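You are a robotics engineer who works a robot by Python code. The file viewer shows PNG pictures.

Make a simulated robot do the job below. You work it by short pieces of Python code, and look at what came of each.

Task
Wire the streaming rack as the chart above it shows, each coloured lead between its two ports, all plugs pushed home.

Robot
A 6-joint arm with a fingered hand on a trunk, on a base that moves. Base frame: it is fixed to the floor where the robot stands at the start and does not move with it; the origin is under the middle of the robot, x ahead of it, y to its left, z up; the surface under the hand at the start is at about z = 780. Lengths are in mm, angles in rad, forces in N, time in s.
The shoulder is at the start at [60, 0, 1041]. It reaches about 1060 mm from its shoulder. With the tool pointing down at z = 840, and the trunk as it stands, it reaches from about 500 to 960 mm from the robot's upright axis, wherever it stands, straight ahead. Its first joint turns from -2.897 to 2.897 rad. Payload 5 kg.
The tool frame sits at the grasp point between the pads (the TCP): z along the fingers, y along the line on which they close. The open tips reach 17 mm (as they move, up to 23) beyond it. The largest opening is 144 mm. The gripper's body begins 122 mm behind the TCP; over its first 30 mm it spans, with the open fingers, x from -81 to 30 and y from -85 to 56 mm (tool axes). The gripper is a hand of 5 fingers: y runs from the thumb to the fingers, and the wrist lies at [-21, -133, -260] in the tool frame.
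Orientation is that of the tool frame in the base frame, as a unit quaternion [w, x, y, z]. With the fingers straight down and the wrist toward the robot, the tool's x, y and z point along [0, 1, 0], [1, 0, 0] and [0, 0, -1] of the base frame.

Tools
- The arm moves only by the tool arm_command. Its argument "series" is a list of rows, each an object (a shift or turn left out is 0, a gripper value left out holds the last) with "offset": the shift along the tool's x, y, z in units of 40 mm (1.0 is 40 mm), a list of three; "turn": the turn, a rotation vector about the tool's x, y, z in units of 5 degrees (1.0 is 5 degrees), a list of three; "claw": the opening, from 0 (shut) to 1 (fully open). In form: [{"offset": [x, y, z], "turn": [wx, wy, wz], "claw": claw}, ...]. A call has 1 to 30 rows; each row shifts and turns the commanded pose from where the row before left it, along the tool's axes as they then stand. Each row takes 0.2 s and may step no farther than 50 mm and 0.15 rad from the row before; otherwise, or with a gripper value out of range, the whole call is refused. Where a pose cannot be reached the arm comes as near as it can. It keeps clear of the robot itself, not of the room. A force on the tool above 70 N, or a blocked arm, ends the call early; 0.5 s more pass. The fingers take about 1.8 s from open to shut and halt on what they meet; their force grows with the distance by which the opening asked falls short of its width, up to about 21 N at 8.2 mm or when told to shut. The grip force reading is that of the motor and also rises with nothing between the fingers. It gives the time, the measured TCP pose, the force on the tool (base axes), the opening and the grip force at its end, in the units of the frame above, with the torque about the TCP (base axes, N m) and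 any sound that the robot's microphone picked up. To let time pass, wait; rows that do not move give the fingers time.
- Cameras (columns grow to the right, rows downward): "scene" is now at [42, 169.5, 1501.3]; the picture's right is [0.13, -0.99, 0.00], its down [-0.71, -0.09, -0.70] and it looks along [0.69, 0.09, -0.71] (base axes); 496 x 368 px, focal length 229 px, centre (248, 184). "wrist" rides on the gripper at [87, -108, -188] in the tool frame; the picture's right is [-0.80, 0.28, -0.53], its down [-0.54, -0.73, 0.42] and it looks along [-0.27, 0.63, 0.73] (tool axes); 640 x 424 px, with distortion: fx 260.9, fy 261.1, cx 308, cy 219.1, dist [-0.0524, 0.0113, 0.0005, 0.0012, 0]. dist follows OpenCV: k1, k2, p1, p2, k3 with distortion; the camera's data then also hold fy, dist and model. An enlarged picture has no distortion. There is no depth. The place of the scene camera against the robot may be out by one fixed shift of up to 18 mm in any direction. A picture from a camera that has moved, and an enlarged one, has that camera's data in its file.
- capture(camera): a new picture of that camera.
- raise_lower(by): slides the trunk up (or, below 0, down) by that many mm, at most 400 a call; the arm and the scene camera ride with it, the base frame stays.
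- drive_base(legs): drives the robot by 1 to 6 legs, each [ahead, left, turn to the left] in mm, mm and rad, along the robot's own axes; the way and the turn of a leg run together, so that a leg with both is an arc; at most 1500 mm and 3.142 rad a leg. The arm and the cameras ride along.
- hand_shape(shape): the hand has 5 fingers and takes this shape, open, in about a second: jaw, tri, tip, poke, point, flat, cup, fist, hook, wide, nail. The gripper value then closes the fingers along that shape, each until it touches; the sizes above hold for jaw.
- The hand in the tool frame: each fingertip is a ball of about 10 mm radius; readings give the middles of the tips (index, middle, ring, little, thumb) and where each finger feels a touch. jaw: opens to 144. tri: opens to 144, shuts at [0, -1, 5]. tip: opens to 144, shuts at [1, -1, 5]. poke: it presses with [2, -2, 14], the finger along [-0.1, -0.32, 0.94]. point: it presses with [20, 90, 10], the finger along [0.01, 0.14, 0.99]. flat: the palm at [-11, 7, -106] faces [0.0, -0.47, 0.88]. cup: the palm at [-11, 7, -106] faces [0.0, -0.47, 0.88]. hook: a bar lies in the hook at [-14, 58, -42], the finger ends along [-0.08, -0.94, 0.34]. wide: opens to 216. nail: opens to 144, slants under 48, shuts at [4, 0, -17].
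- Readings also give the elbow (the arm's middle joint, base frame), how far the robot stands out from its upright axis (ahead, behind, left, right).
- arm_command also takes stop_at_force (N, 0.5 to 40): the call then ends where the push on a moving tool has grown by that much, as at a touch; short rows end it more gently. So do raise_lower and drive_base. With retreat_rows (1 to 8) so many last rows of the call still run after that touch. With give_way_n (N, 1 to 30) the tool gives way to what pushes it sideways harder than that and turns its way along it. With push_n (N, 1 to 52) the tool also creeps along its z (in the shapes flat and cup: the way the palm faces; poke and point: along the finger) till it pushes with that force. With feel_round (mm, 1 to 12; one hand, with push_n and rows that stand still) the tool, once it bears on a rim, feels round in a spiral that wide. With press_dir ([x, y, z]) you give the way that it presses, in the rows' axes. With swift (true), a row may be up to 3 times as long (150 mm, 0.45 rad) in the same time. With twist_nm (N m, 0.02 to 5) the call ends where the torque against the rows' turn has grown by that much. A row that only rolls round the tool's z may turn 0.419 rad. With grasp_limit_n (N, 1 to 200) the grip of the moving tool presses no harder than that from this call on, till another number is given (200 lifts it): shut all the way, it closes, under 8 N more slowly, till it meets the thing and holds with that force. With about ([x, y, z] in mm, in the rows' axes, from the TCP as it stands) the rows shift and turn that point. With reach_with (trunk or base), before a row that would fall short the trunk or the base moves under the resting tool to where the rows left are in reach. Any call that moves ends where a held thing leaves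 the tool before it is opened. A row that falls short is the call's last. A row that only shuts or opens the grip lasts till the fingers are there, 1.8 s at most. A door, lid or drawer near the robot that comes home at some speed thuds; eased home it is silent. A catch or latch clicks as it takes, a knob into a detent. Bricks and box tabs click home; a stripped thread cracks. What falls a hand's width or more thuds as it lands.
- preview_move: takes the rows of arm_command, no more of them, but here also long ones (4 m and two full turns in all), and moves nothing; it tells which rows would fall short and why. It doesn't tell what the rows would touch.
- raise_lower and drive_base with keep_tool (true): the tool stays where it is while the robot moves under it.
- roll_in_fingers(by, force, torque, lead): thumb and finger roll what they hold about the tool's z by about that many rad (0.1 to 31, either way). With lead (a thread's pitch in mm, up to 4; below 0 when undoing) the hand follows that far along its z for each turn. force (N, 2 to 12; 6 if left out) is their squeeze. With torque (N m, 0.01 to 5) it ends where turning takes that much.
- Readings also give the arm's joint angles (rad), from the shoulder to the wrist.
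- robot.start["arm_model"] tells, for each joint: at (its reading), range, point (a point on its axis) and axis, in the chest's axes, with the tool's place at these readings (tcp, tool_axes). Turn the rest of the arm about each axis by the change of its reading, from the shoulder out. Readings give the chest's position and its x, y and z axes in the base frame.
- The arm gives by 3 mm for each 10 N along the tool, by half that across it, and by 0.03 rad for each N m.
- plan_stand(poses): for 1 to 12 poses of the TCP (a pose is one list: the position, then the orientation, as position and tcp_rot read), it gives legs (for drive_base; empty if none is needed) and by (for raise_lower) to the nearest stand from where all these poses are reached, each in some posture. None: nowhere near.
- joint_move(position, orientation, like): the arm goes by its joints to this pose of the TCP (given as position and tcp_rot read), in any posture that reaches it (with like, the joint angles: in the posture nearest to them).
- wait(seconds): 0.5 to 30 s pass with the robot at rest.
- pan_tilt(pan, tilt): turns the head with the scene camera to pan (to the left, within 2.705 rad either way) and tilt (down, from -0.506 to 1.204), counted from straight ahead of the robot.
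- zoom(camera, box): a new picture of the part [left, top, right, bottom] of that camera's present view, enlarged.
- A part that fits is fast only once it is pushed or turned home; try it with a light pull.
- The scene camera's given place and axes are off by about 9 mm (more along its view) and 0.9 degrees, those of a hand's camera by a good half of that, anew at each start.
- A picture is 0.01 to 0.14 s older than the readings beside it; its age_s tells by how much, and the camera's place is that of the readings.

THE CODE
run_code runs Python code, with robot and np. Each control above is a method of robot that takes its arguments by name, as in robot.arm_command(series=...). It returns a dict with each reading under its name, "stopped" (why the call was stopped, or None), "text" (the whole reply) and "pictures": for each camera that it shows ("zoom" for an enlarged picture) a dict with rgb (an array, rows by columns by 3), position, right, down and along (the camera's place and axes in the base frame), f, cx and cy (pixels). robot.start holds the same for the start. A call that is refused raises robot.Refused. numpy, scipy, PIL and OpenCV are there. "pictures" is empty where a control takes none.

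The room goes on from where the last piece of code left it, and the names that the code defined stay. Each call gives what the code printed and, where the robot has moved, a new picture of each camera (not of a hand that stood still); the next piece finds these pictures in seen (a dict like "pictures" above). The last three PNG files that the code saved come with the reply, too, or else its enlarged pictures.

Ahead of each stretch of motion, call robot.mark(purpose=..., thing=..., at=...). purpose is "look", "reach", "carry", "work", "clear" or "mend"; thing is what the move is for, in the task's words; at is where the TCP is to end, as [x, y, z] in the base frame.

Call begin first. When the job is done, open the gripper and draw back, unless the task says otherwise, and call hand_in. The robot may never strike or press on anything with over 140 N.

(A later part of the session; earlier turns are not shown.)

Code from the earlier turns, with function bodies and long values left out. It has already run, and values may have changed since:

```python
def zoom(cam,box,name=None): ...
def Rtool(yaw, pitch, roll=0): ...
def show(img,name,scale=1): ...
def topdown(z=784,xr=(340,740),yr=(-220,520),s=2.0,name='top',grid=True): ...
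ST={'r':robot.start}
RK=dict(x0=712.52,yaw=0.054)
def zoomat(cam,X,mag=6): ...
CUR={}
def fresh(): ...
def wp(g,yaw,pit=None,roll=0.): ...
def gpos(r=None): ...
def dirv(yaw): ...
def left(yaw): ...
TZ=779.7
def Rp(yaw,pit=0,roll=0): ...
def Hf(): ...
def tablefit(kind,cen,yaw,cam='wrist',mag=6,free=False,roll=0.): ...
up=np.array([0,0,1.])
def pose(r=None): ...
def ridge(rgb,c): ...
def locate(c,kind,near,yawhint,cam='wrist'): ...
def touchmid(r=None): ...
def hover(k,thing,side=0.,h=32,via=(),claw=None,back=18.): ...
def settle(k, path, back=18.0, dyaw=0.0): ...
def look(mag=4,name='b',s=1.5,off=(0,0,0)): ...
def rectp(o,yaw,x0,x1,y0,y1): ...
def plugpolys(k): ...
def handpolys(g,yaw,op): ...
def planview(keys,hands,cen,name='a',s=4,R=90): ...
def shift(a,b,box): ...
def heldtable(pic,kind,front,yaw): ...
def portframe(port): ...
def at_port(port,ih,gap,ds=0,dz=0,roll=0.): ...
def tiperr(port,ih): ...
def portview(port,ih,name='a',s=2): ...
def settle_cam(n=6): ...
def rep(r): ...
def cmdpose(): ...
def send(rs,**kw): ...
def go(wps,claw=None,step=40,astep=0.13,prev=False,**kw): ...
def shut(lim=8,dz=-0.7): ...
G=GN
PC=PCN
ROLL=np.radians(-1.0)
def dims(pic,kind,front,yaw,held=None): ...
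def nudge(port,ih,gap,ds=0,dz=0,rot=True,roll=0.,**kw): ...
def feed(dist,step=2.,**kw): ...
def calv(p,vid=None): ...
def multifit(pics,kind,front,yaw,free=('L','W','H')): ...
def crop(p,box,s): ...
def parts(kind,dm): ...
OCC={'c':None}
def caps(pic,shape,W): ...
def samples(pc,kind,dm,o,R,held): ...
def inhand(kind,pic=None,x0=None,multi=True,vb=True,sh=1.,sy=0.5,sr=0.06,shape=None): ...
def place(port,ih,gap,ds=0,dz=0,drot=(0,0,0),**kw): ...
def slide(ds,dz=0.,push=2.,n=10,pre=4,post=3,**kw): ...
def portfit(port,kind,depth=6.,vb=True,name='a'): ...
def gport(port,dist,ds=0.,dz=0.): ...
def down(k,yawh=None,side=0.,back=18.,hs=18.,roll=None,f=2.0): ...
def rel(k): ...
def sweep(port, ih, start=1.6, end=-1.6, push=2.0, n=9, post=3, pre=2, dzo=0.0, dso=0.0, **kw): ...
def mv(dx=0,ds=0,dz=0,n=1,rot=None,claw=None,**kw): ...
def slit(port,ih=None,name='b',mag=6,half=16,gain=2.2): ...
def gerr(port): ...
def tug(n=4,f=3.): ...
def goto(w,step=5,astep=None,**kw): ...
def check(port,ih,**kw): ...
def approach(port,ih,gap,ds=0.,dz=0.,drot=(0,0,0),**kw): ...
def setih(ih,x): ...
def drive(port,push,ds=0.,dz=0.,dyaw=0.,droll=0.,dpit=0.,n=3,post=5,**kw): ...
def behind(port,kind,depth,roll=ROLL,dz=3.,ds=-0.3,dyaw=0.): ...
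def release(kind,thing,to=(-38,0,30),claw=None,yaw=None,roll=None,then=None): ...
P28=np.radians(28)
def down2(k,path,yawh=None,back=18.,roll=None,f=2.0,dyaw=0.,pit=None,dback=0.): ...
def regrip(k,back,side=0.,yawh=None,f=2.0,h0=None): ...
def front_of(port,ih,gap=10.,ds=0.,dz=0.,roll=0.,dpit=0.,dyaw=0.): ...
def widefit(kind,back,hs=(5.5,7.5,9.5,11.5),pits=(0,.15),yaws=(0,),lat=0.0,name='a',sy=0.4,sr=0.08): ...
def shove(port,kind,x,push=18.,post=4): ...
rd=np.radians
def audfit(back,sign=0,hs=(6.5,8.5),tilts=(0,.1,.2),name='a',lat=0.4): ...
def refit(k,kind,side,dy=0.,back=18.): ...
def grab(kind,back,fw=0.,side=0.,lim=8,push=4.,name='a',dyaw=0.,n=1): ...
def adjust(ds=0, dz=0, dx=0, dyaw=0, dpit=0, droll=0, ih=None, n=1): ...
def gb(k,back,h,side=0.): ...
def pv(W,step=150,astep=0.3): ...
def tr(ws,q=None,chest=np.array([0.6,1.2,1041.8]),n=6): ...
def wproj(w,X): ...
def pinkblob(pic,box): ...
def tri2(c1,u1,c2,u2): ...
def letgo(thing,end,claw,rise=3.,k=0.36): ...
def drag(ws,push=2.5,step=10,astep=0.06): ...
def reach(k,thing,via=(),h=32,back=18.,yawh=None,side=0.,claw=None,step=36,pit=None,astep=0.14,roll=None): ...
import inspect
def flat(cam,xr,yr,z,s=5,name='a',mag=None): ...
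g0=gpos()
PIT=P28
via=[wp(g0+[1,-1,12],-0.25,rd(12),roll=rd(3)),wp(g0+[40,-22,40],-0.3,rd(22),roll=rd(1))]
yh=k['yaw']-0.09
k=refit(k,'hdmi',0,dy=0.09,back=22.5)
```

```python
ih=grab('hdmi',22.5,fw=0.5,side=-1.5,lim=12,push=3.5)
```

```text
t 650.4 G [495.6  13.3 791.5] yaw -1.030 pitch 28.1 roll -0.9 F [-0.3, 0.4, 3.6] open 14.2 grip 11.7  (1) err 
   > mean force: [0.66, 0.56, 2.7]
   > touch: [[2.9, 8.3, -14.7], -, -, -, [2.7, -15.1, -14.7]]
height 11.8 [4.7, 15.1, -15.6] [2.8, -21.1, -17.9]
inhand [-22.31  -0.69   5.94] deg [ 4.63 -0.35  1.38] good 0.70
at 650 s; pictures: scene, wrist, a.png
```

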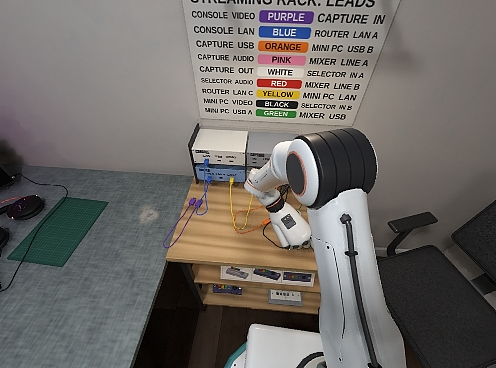

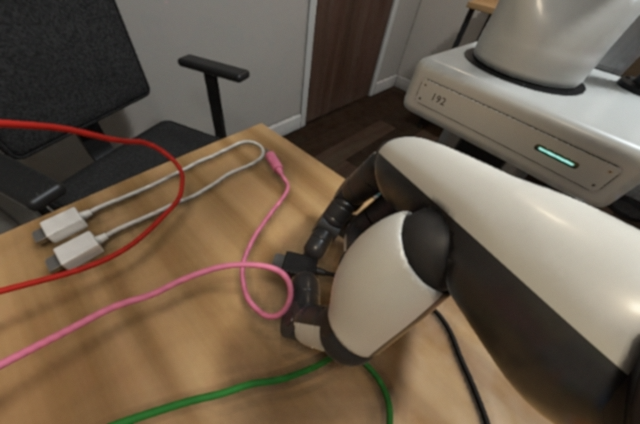

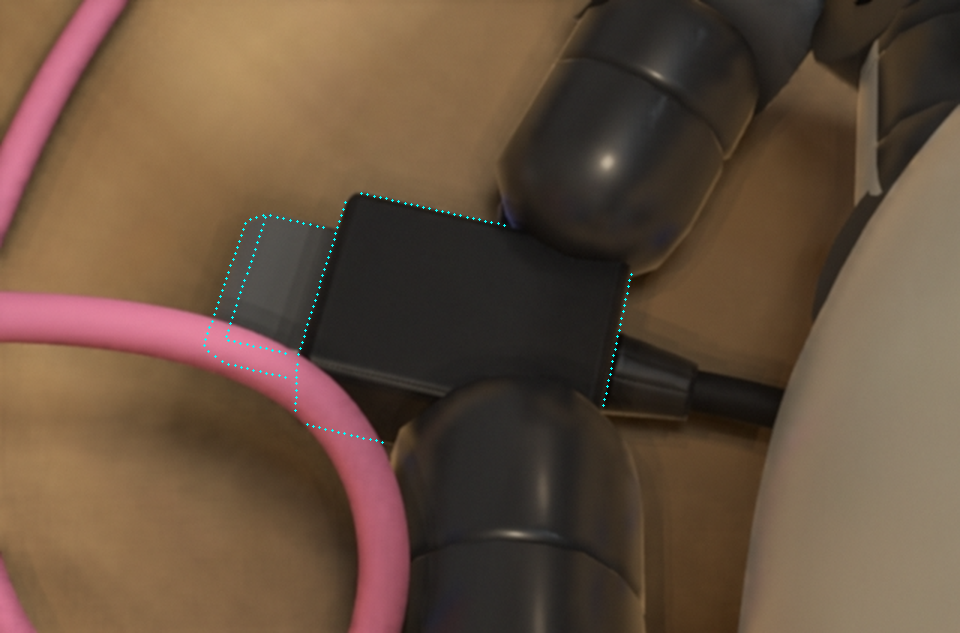

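```python
p,R=pose()
for t in ST['r']['fingertips']: print(np.round(p+R@np.array(t)-[0,0,TZ],1))
print('down in tool',-R.T@up, 'G',G,'PC',PC)
print(np.round(p+R@np.array([-4.0, -29.3, -7.0])-[0,0,TZ],1))
print(ST['r']['text'][:900])
pz=zoomat('scene',gpos(),6);show(pz['rgb'],'b',2.0)
pz=zoomat('wrist',gpos()+left(-1.03)*30,3);show(pz['rgb'],'a',1.5)
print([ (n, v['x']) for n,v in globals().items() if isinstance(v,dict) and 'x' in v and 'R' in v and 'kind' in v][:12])
```

```text
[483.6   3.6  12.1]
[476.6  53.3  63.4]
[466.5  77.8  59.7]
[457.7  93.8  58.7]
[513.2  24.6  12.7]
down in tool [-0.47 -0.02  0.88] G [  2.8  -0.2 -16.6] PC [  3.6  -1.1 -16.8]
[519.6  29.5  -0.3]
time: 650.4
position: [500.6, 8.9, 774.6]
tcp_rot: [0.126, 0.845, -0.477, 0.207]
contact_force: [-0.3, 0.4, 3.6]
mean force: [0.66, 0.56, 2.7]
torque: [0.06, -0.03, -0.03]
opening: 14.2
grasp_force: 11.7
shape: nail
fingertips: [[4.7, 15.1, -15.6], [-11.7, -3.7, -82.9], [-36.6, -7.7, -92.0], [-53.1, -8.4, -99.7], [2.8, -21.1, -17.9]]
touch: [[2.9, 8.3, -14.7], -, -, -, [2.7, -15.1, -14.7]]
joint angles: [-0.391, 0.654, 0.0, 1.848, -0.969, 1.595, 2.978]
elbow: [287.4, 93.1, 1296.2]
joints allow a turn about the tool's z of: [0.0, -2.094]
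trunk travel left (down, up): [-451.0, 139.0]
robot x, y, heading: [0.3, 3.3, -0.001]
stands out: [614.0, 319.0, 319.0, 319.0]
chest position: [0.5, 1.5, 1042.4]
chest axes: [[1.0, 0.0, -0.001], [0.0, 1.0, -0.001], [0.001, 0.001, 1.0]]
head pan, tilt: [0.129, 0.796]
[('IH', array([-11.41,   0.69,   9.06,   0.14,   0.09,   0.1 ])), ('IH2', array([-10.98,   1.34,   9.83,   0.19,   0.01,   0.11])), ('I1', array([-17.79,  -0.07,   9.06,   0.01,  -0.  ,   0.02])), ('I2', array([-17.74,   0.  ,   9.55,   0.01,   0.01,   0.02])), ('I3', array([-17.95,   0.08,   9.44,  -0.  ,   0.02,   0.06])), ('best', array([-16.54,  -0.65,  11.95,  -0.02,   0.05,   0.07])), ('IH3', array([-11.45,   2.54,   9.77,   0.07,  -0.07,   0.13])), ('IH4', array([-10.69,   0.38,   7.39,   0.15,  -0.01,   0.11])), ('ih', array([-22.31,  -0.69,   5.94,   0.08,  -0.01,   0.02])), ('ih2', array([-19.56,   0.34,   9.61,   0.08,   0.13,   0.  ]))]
at 650 s; pictures: b.png, a.png
```

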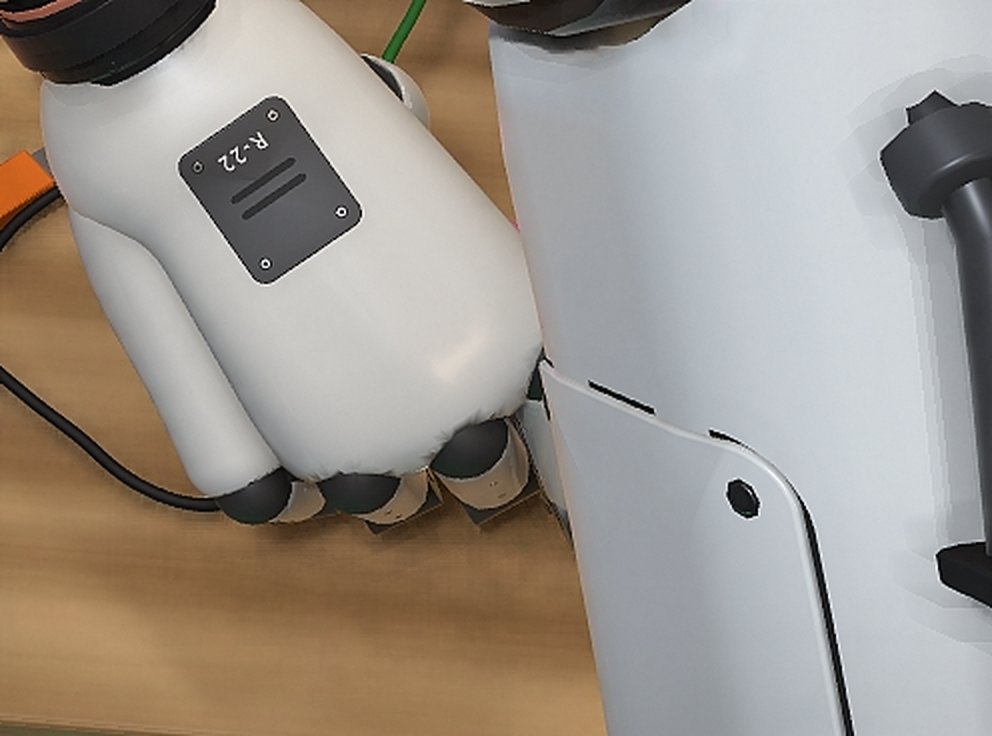

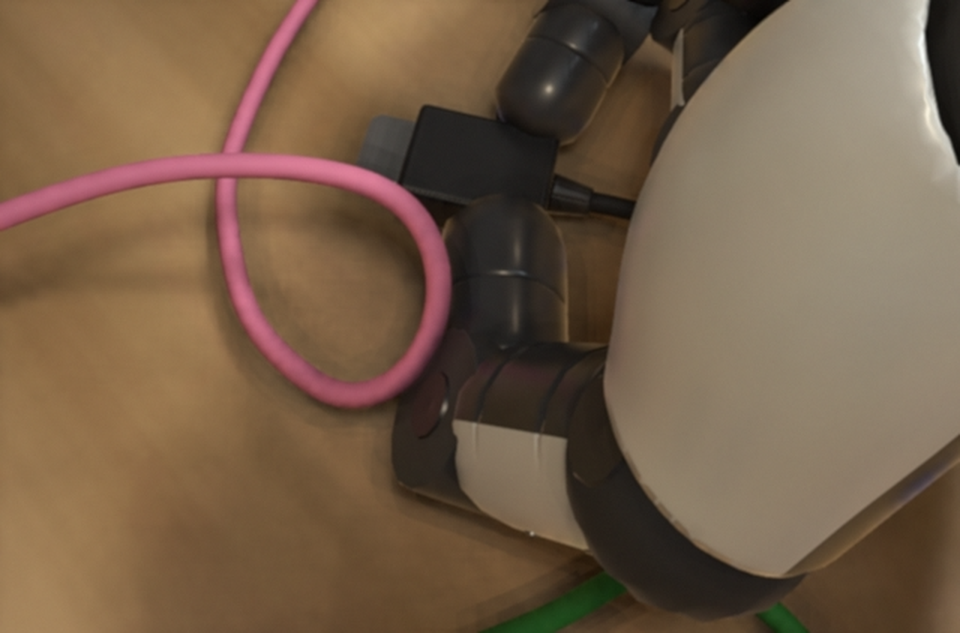

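```python
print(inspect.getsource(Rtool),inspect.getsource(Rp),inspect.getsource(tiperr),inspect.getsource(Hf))
port='sel_b'
w=front_of(port,ih,gap=14,dyaw=-ih['x'][3])
g0=gpos();ST['cmd']=None
W=[wp(g0+[-3,2,9],-1.03,PIT,ROLL),wp([482,16,835],-0.9,PIT,ROLL),wp([520,-8,900],-0.45,PIT,ROLL),wp([610,-46,945],-0.08,PIT,ROLL),w]
print(w[0]+Rtool(*w[1])@G)
pv(W)
```

```text
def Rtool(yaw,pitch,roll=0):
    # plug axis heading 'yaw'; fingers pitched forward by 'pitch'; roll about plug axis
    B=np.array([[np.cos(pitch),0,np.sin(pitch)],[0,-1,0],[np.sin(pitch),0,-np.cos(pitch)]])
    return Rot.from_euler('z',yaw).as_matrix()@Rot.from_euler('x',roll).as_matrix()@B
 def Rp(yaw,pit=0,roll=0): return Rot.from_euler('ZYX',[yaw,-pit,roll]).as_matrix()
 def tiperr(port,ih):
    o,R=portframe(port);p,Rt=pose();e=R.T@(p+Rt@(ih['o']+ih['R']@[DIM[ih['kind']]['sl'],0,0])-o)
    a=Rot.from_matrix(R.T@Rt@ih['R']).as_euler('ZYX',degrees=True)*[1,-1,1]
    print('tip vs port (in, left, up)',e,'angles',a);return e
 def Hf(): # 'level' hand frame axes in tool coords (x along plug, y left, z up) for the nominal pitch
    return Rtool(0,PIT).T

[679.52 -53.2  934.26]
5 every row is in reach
at 650 s; pictures: scene, wrist
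```

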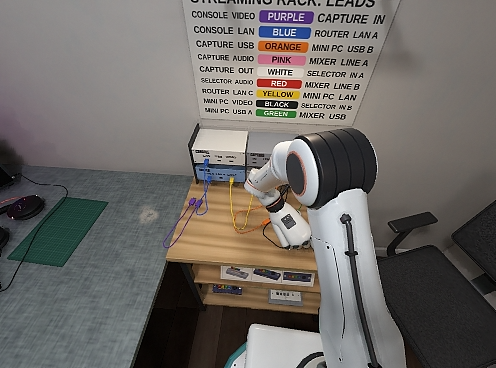

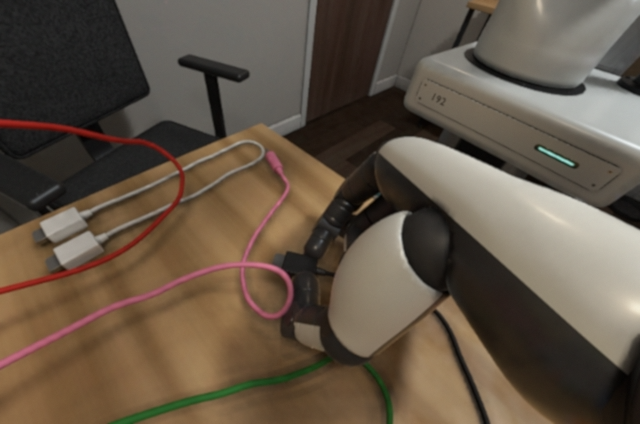

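```python
robot.mark(purpose='carry',thing='black lead to selector IN B',at=[float(x) for x in w[0]])
r=go(W[:3]+[wp([625,-48,942],-0.06,PIT,ROLL)],step=24,astep=0.12)
fresh();show(CUR['wrist']['rgb'],'b',1.6)
ih=check(port,ih)
```

```text
t 653.7 G [622.2 -50.2 942.4] yaw -0.060 pitch 28.0 roll -0.9 F [0.4, 0.8, -0.1] open 12.3 grip 5.7  (1) err [-2.8 -2.2  0.4]
   > touch: [[3.8, 7.2, -14.0], -, -, -, [4.5, -12.0, -15.9]]
inhand [-22.95  -0.21   6.73] deg [4.37 0.22 1.28] good 0.84
tip vs port (in, left, up) [-70.41   3.6    6.25] angles [-1.88  0.11  0.38]
at 654 s; pictures: scene, wrist, b.png, a.png
```

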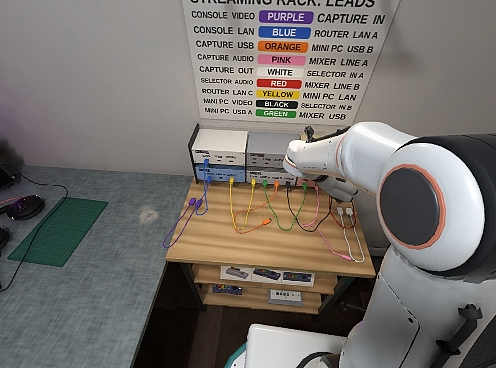

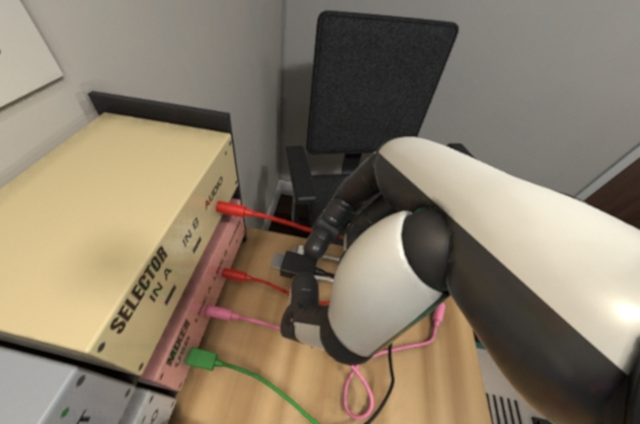

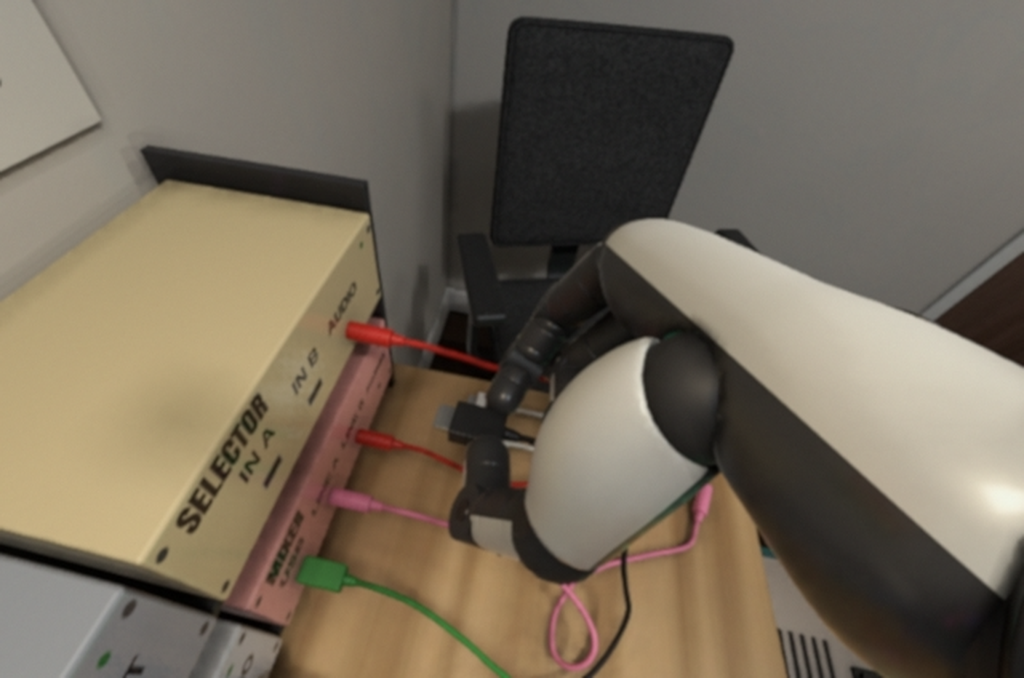

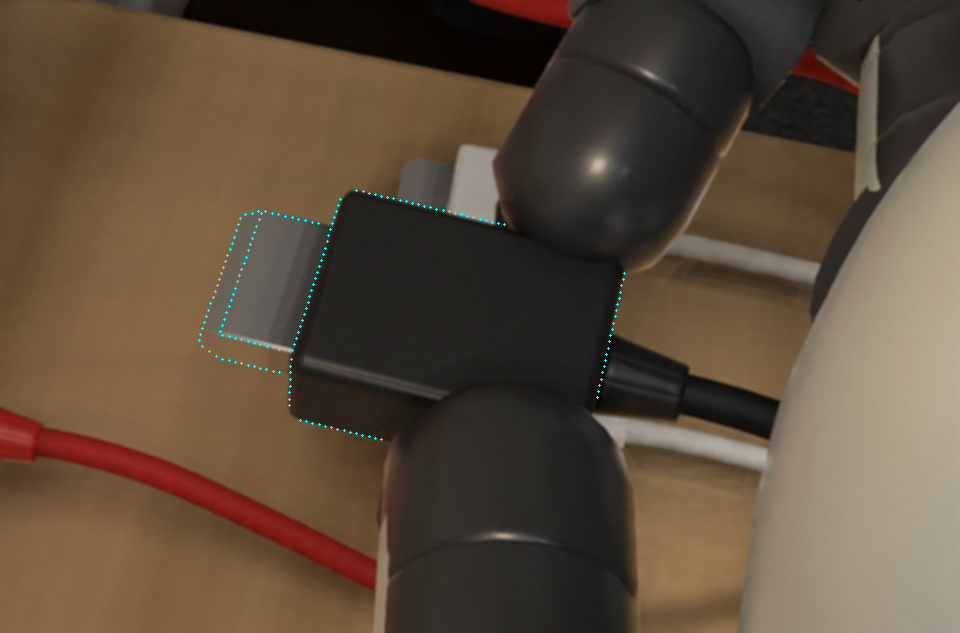

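```python
w=front_of(port,ih,gap=8,dyaw=-ih['x'][3],dpit=-ih['x'][4]-rd(1))
r=go([w],step=16,astep=0.08)
ih=check(port,ih);slit(port)
```

```text
t 655.3 G [684.4 -53.9 934. ] yaw -0.031 pitch 26.7 roll -1.1 F [-0.5, 0.3, -0.8] open 12.3 grip 5.8  (1) err [-0.5 -1.5 -1.5]
   > touch: [[4.3, 7.7, -14.4], -, -, -, [4.3, -11.7, -16.0]]
inhand [-23.02  -0.12   7.26] deg [3.87 0.13 0.67] good 0.88
tip vs port (in, left, up) [-8.55 -2.56 -3.47] angles [-0.73 -1.21 -0.38]
px/mm 28.19365644187264
at 655 s; pictures: scene, wrist, a.png, b.png
```

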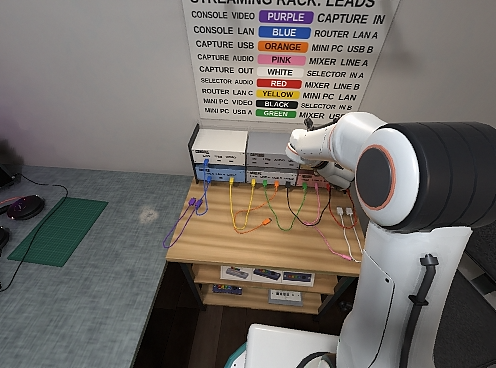

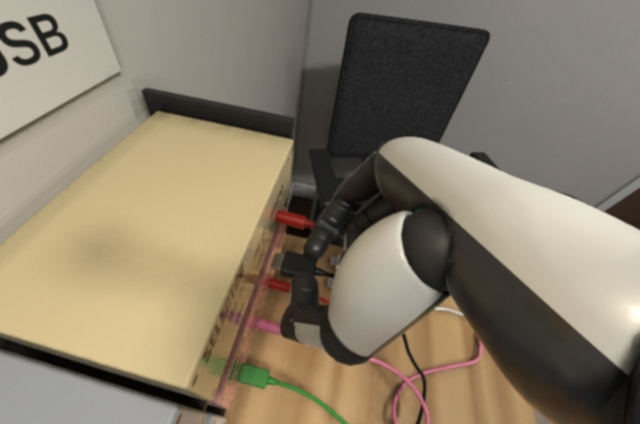

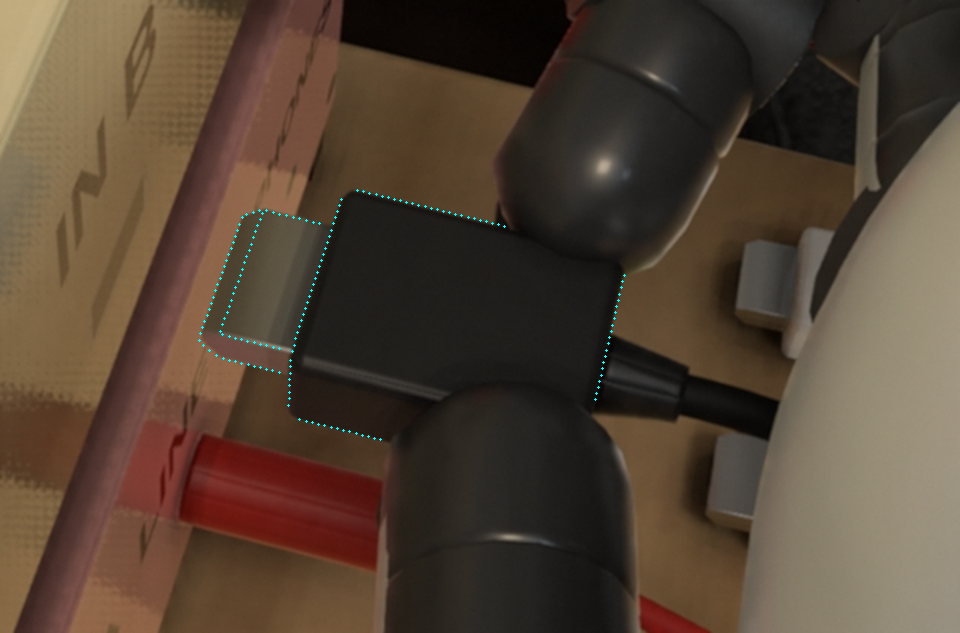

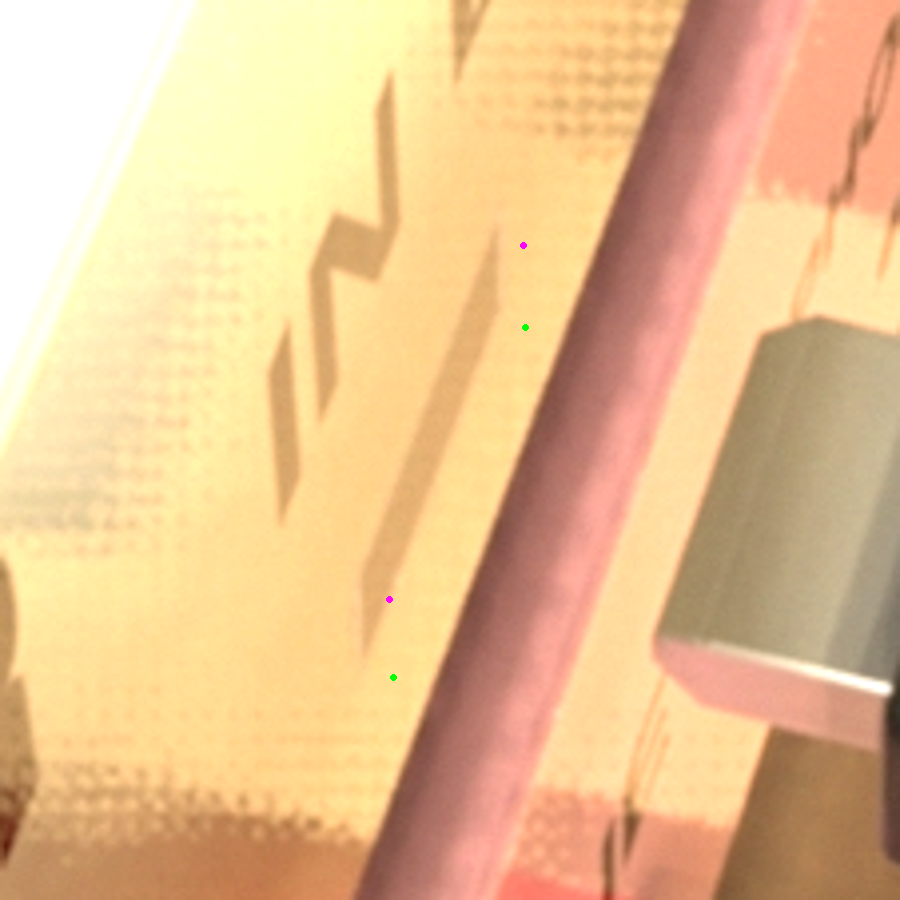

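```python
adjust(dx=6.5,ds=1.8,dz=2.0,dyaw=rd(0.5),ih=ih,n=2)
ih=check(port,ih);slit(port)
```

```text
t 655.9 G [689.4 -51.6 936.7] yaw -0.021 pitch 26.6 roll -1.2 F [-0.8, 0.1, 0.1] open 12.3 grip 5.2  (1) err [-1.9 -1.1 -0.7]
   > touch: [[4.5, 8.3, -14.8], -, -, -, [4.3, -11.7, -15.6]]
inhand [-22.85  -0.03   7.61] deg [4.63 3.5  2.26] good 0.87
tip vs port (in, left, up) [-3.17  0.38  0.74] angles [0.7  2.04 1.16]
px/mm 28.16567674932623
at 656 s; pictures: scene, wrist, a.png, b.png
```

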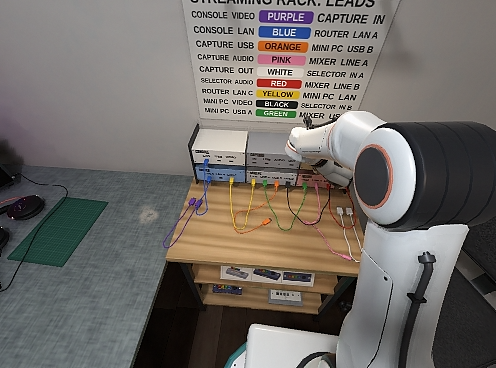

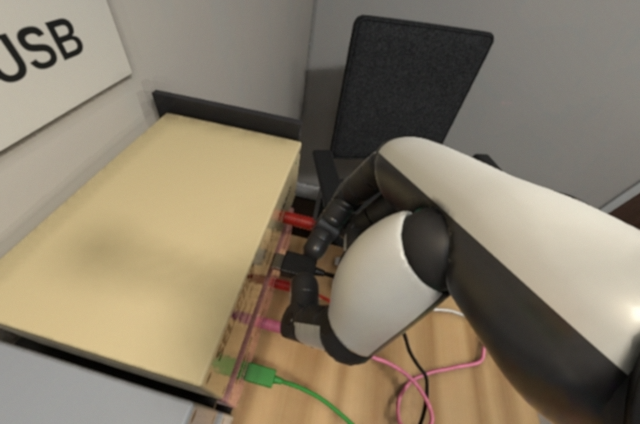

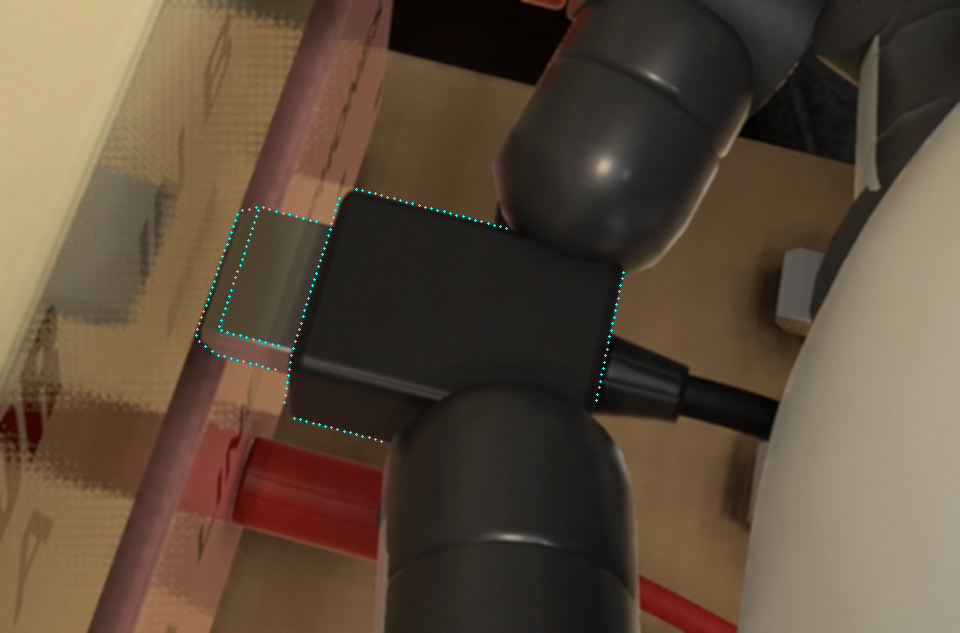

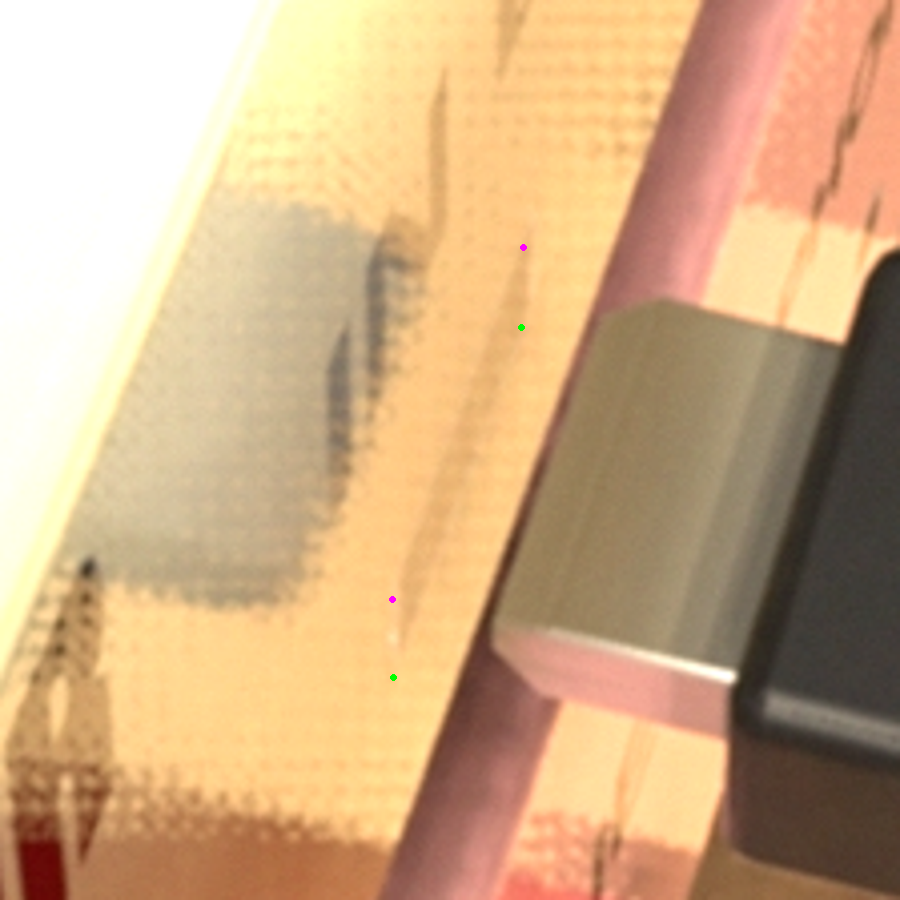

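```python
ih=setih(ih,[-23,-0.15,7.0,rd(4.1),rd(0.3),rd(1.0)]);tiperr(port,ih)
robot.mark(purpose='work',thing='black plug into selector IN B',at=[float(x) for x in pose()[0]+dirv(RK['yaw'])*12])
r=drive(port,4,ds=-0.5,dz=0.2,post=8)
tiperr(port,ih);look(5,'b',1.4)
```

```text
tip vs port (in, left, up) [-3.41 -0.   -0.44] angles [ 0.1  -1.15 -0.11]
t 658.6 G [695.6 -52.7 937.2] yaw -0.021 pitch 26.8 roll -1.2 F [-2.9, -0.8, 0.3] open 12.9 grip 12.3  (1) err 
   > mean force: [-1.85, -0.2, -0.16]
   > touch: [[3.7, 7.8, -14.5], -, -, -, [3.0, -11.8, -16.9]]
tip vs port (in, left, up) [ 2.7  -1.43  0.14] angles [ 0.09 -1.   -0.06]
at 659 s; pictures: scene, wrist, b.png
```

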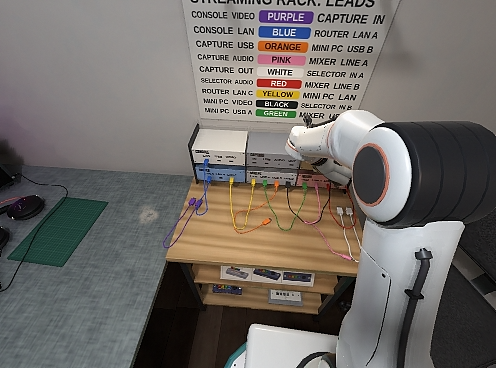

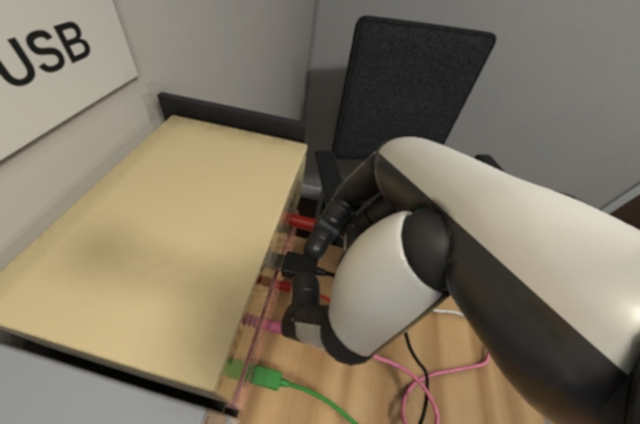

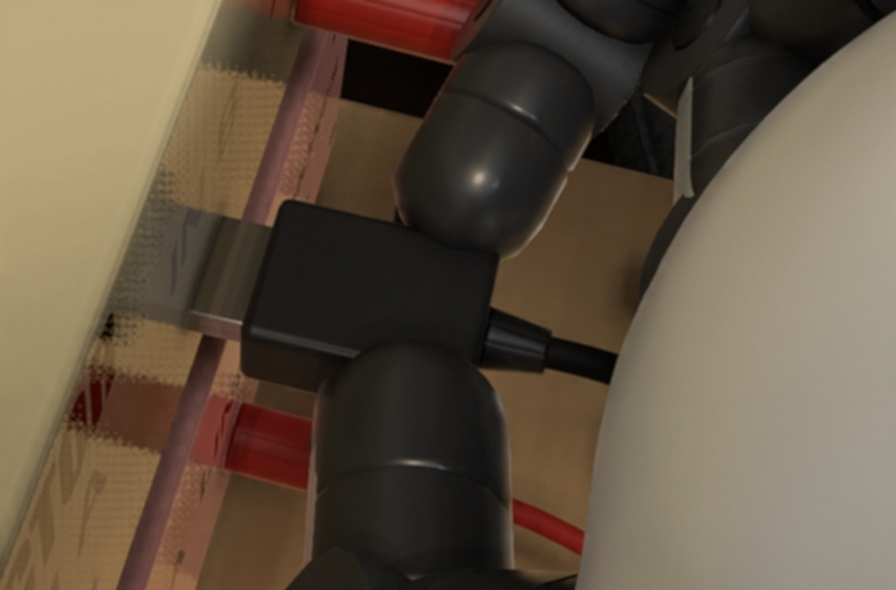

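```python
r=drive(port,15,n=1,post=6,grasp_limit_n=200)
tiperr(port,ih);look(5,'b',1.4)
```

```text
t 660.2 G [699.8 -52.2 937.9] yaw -0.026 pitch 26.9 roll -1.2 F [-12.7, -1.4, 1.7] open 12.8 grip 21.3  (1) err 
   > mean force: [-8.83, -0.87, 1.11]
   > touch: [[1.0, 8.7, -12.5], -, -, -, [0.0, -11.1, -14.5]]
tip vs port (in, left, up) [ 6.9  -1.24  0.9 ] angles [-0.21 -0.93 -0.07]
at 660 s; pictures: scene, wrist, b.png
```

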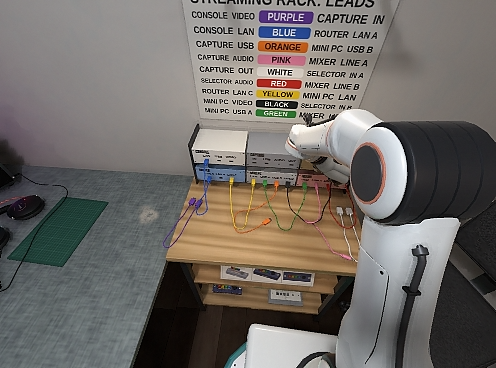

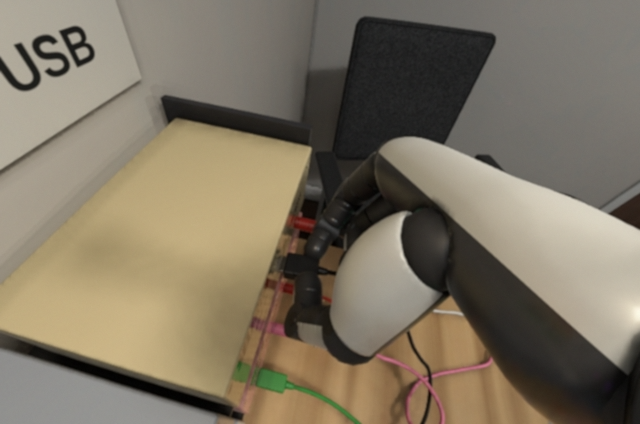

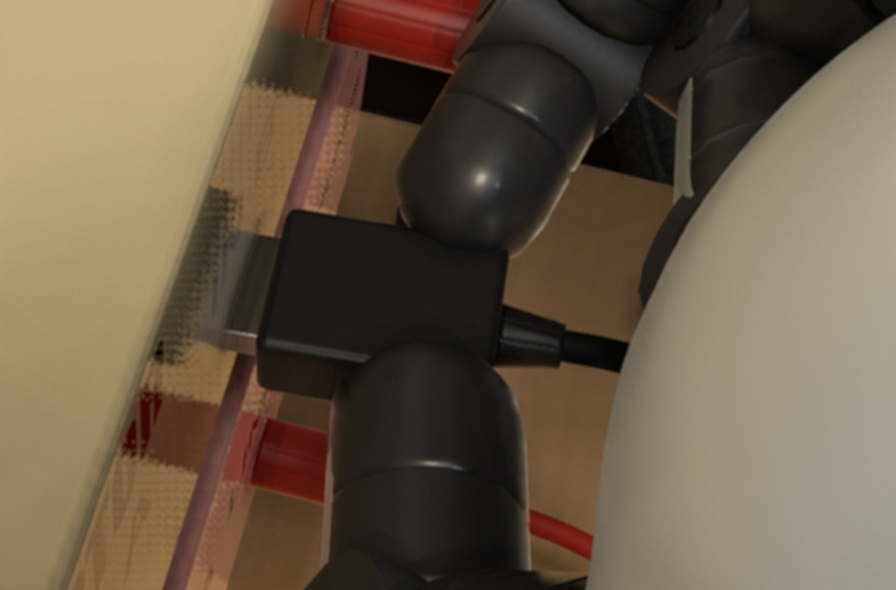

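```python
x=portfit(port,'hdmi',5.)
ih2=inhand('hdmi',x0=[-22,0,7,0,0,0.017])
```

```text
in port: depth 4.5 of 9.3, left -0.2 up -0.5 deg [ 3.36 -1.4   0.23] good 0.93
inhand [-20.76   0.06   7.15] deg [ 6.82 -2.24  0.41] good 0.90
at 660 s; pictures: a.png
```

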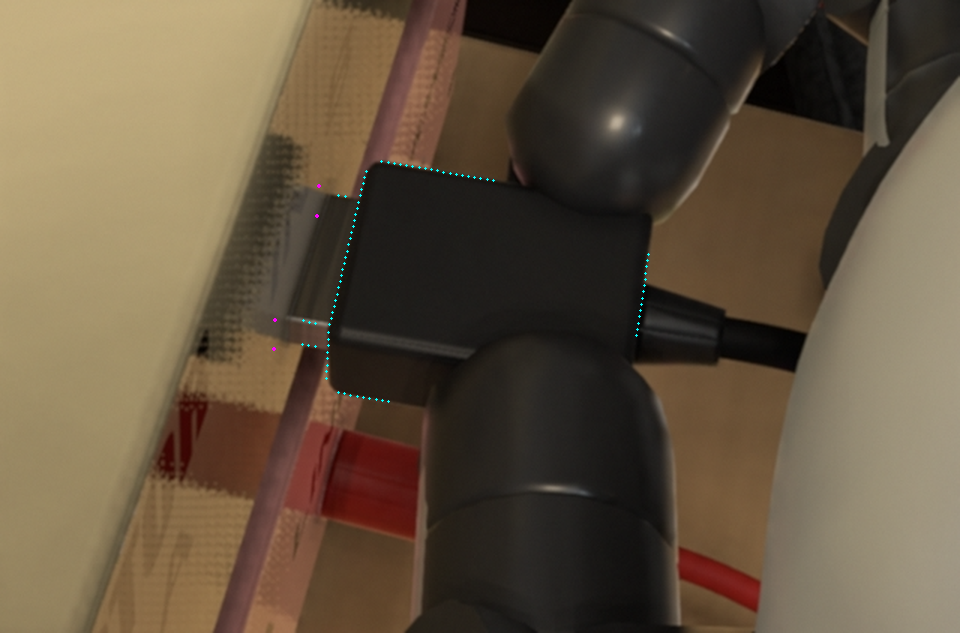

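```python
r=drive(port,17,ds=1.8,dz=-0.7,n=3,post=5)
x=portfit(port,'hdmi',8.)
```

```text
t 662.0 G [704.5 -51.1 936.8] yaw -0.029 pitch 26.9 roll -1.2 F [-14.7, -0.8, 1.7] open 12.7 grip 20.6  (1) err 
   > mean force: [-14.85, -0.67, 1.97]
   > touch: [[2.3, 9.8, -13.0], -, -, -, [0.6, -10.2, -15.5]]
   > heard: snap
in port: depth 9.3 of 9.3, left -0.7 up -0.6 deg [0.53 0.01 0.06] good 1.00
at 662 s; pictures: scene, wrist, a.png
```

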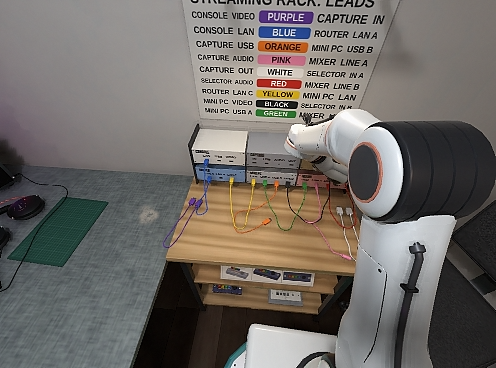

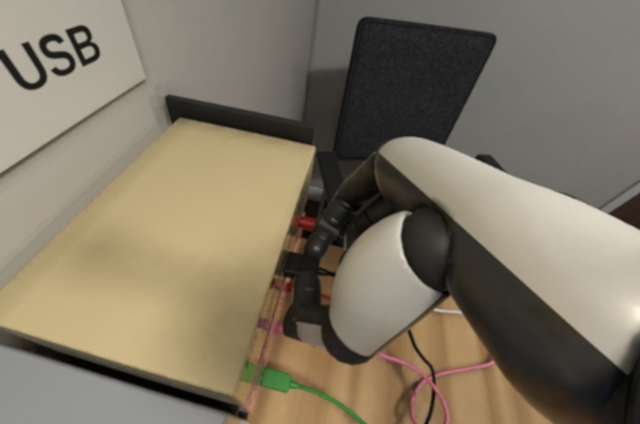

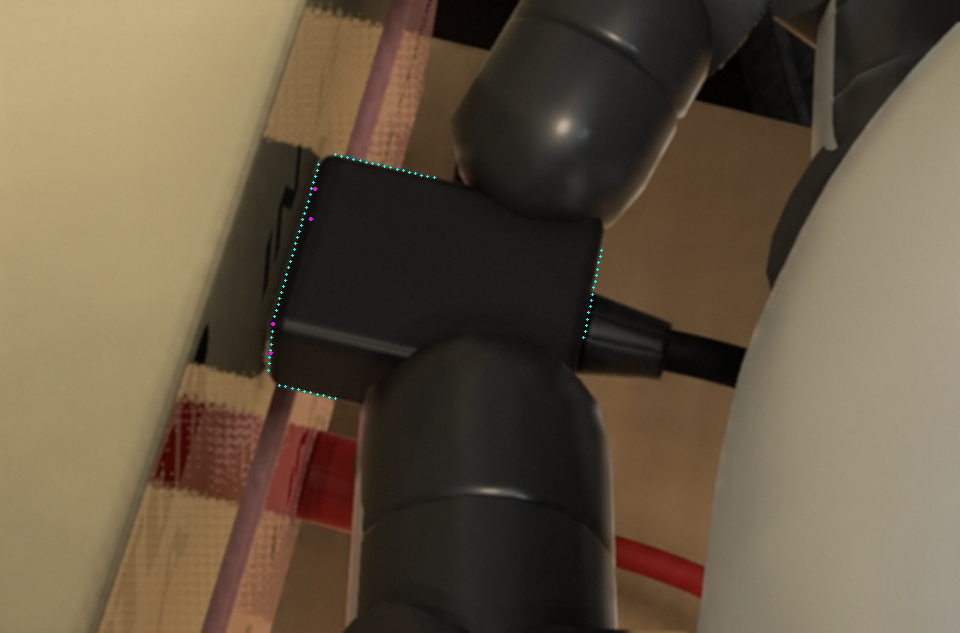

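```python
fresh();topdown(xr=(360,740),yr=(-260,240),s=2.2,name='a')
p=zoom('scene',[300,150,496,330]);show(p['rgb'],'b',2)
```

```text
at 662 s; pictures: a.png, b.png
```

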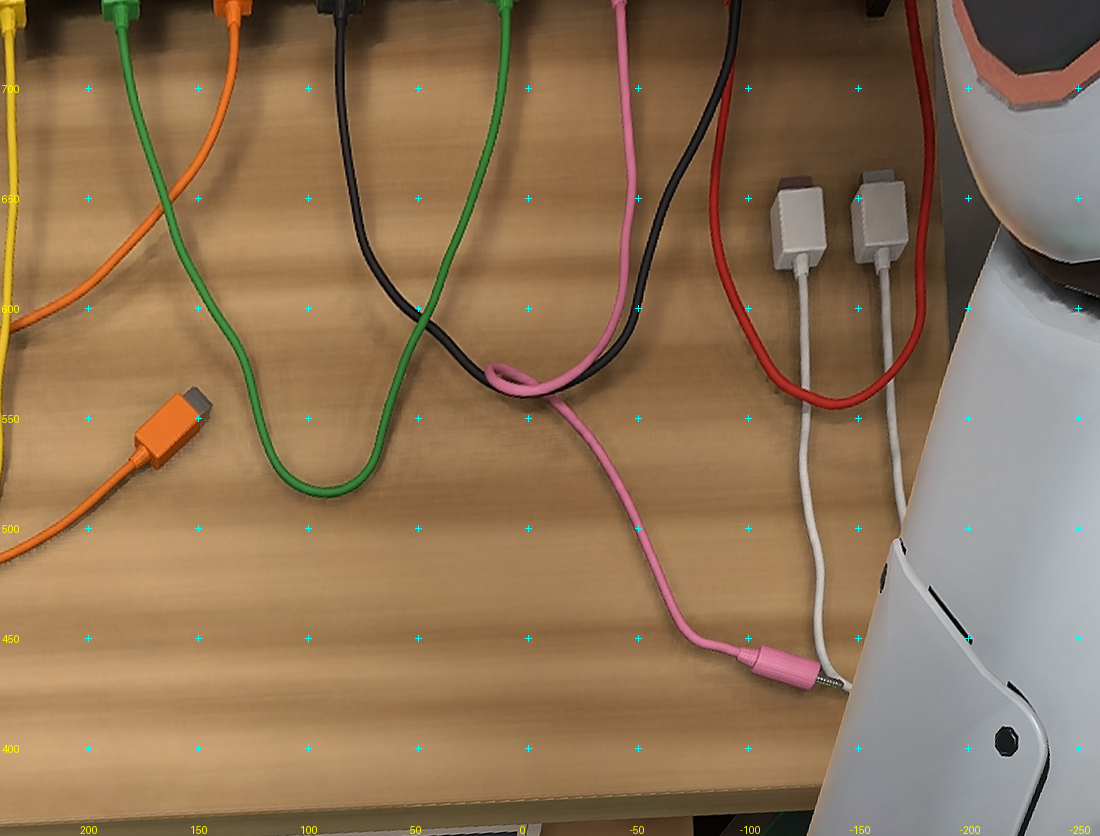

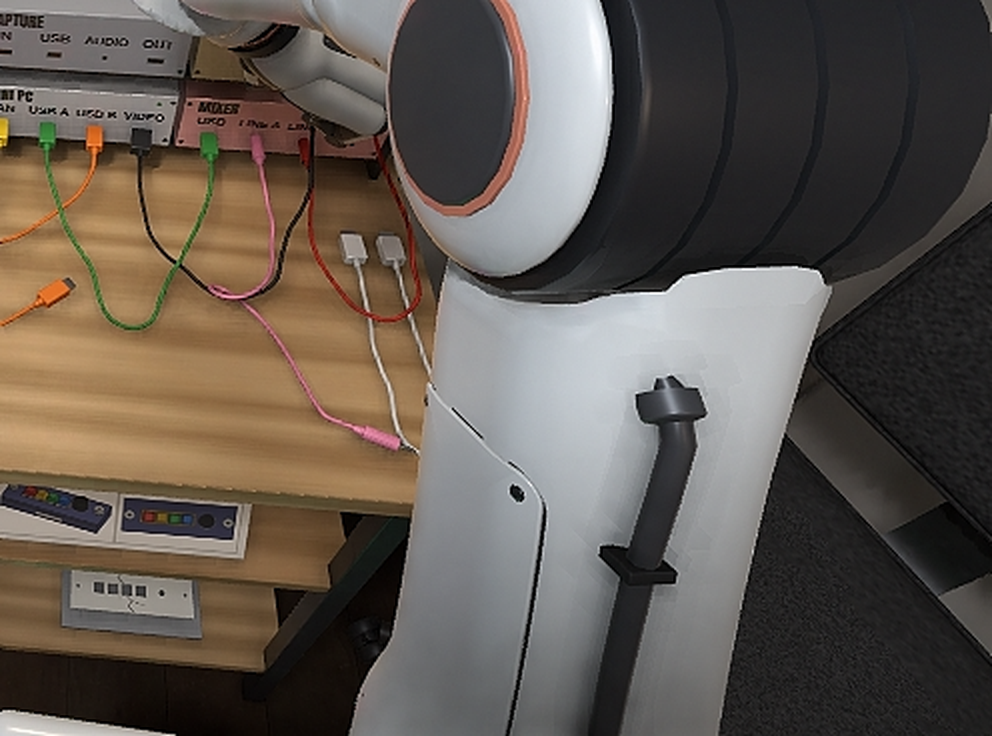

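```python
g0,a=letgo('black plug',[660,-70,960],27,rise=4.)
Rr=Rp(RK['yaw'])
W=[wp(g0+Rr@[-3,0,14],a[0],a[1],a[2]),wp(g0+Rr@[-30,-14,36],-0.03,PIT,ROLL),wp([635,-150,972],-0.03,PIT,ROLL),wp([626,-205,925],-0.02,PIT,ROLL),wp([626,-208,872],-0.02,PIT,ROLL)]
pv(W+[wp([626,-200,835],-0.02,PIT,ROLL),wp([628,-160,812],0.0,PIT,ROLL),wp([628,-158,790],0.0,PIT,ROLL)])
go(W[:2],step=16,claw=27)
robot.mark(purpose='reach',thing='white lead, first end',at=[630.,-158.,775.])
go(W[2:],step=30,claw=30.5)
fresh();OCC['c']=None
k=tablefit('hdmi',(637,-158),0.08);kw1=tablefit('hdmi',(634,-122),0.08)
show(np.array(k['im']),'a',1.2);show(CUR['wrist']['rgb'],'b',1.6)
```

```text
t 664.1 G [704.9 -49.1 938.1] yaw -0.020 pitch 26.8 roll -1.2 F [0.0, -0.2, 0.8] open 30.6 grip 0.0  (1) err [ 5.2  2.3 -2.7]
4 every row is in reach
t 665.5 G [674.5 -66.5 974.9] yaw -0.026 pitch 27.9 roll -0.9 F [-0.2, -1.3, -0.7] open 28.7 grip 0.1  (1) err [-1.1 -1.9  0.8]
t 667.7 G [ 626.5 -208.3  872.7] yaw -0.024 pitch 27.7 roll -0.7 F [0.6, 0.5, 0.3] open 30.8 grip 0.0  (1) err [ 0.4 -0.2  0.7]
hdmi front [ 650.37 -156.87  785.75] yaw 0.062 pitch -0.2 roll 0.1 good 0.69
hdmi front [ 647.61 -120.16  785.76] yaw 0.055 pitch 0.3 roll 0.2 good 0.70
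at 668 s; pictures: scene, wrist, a.png, b.png
```

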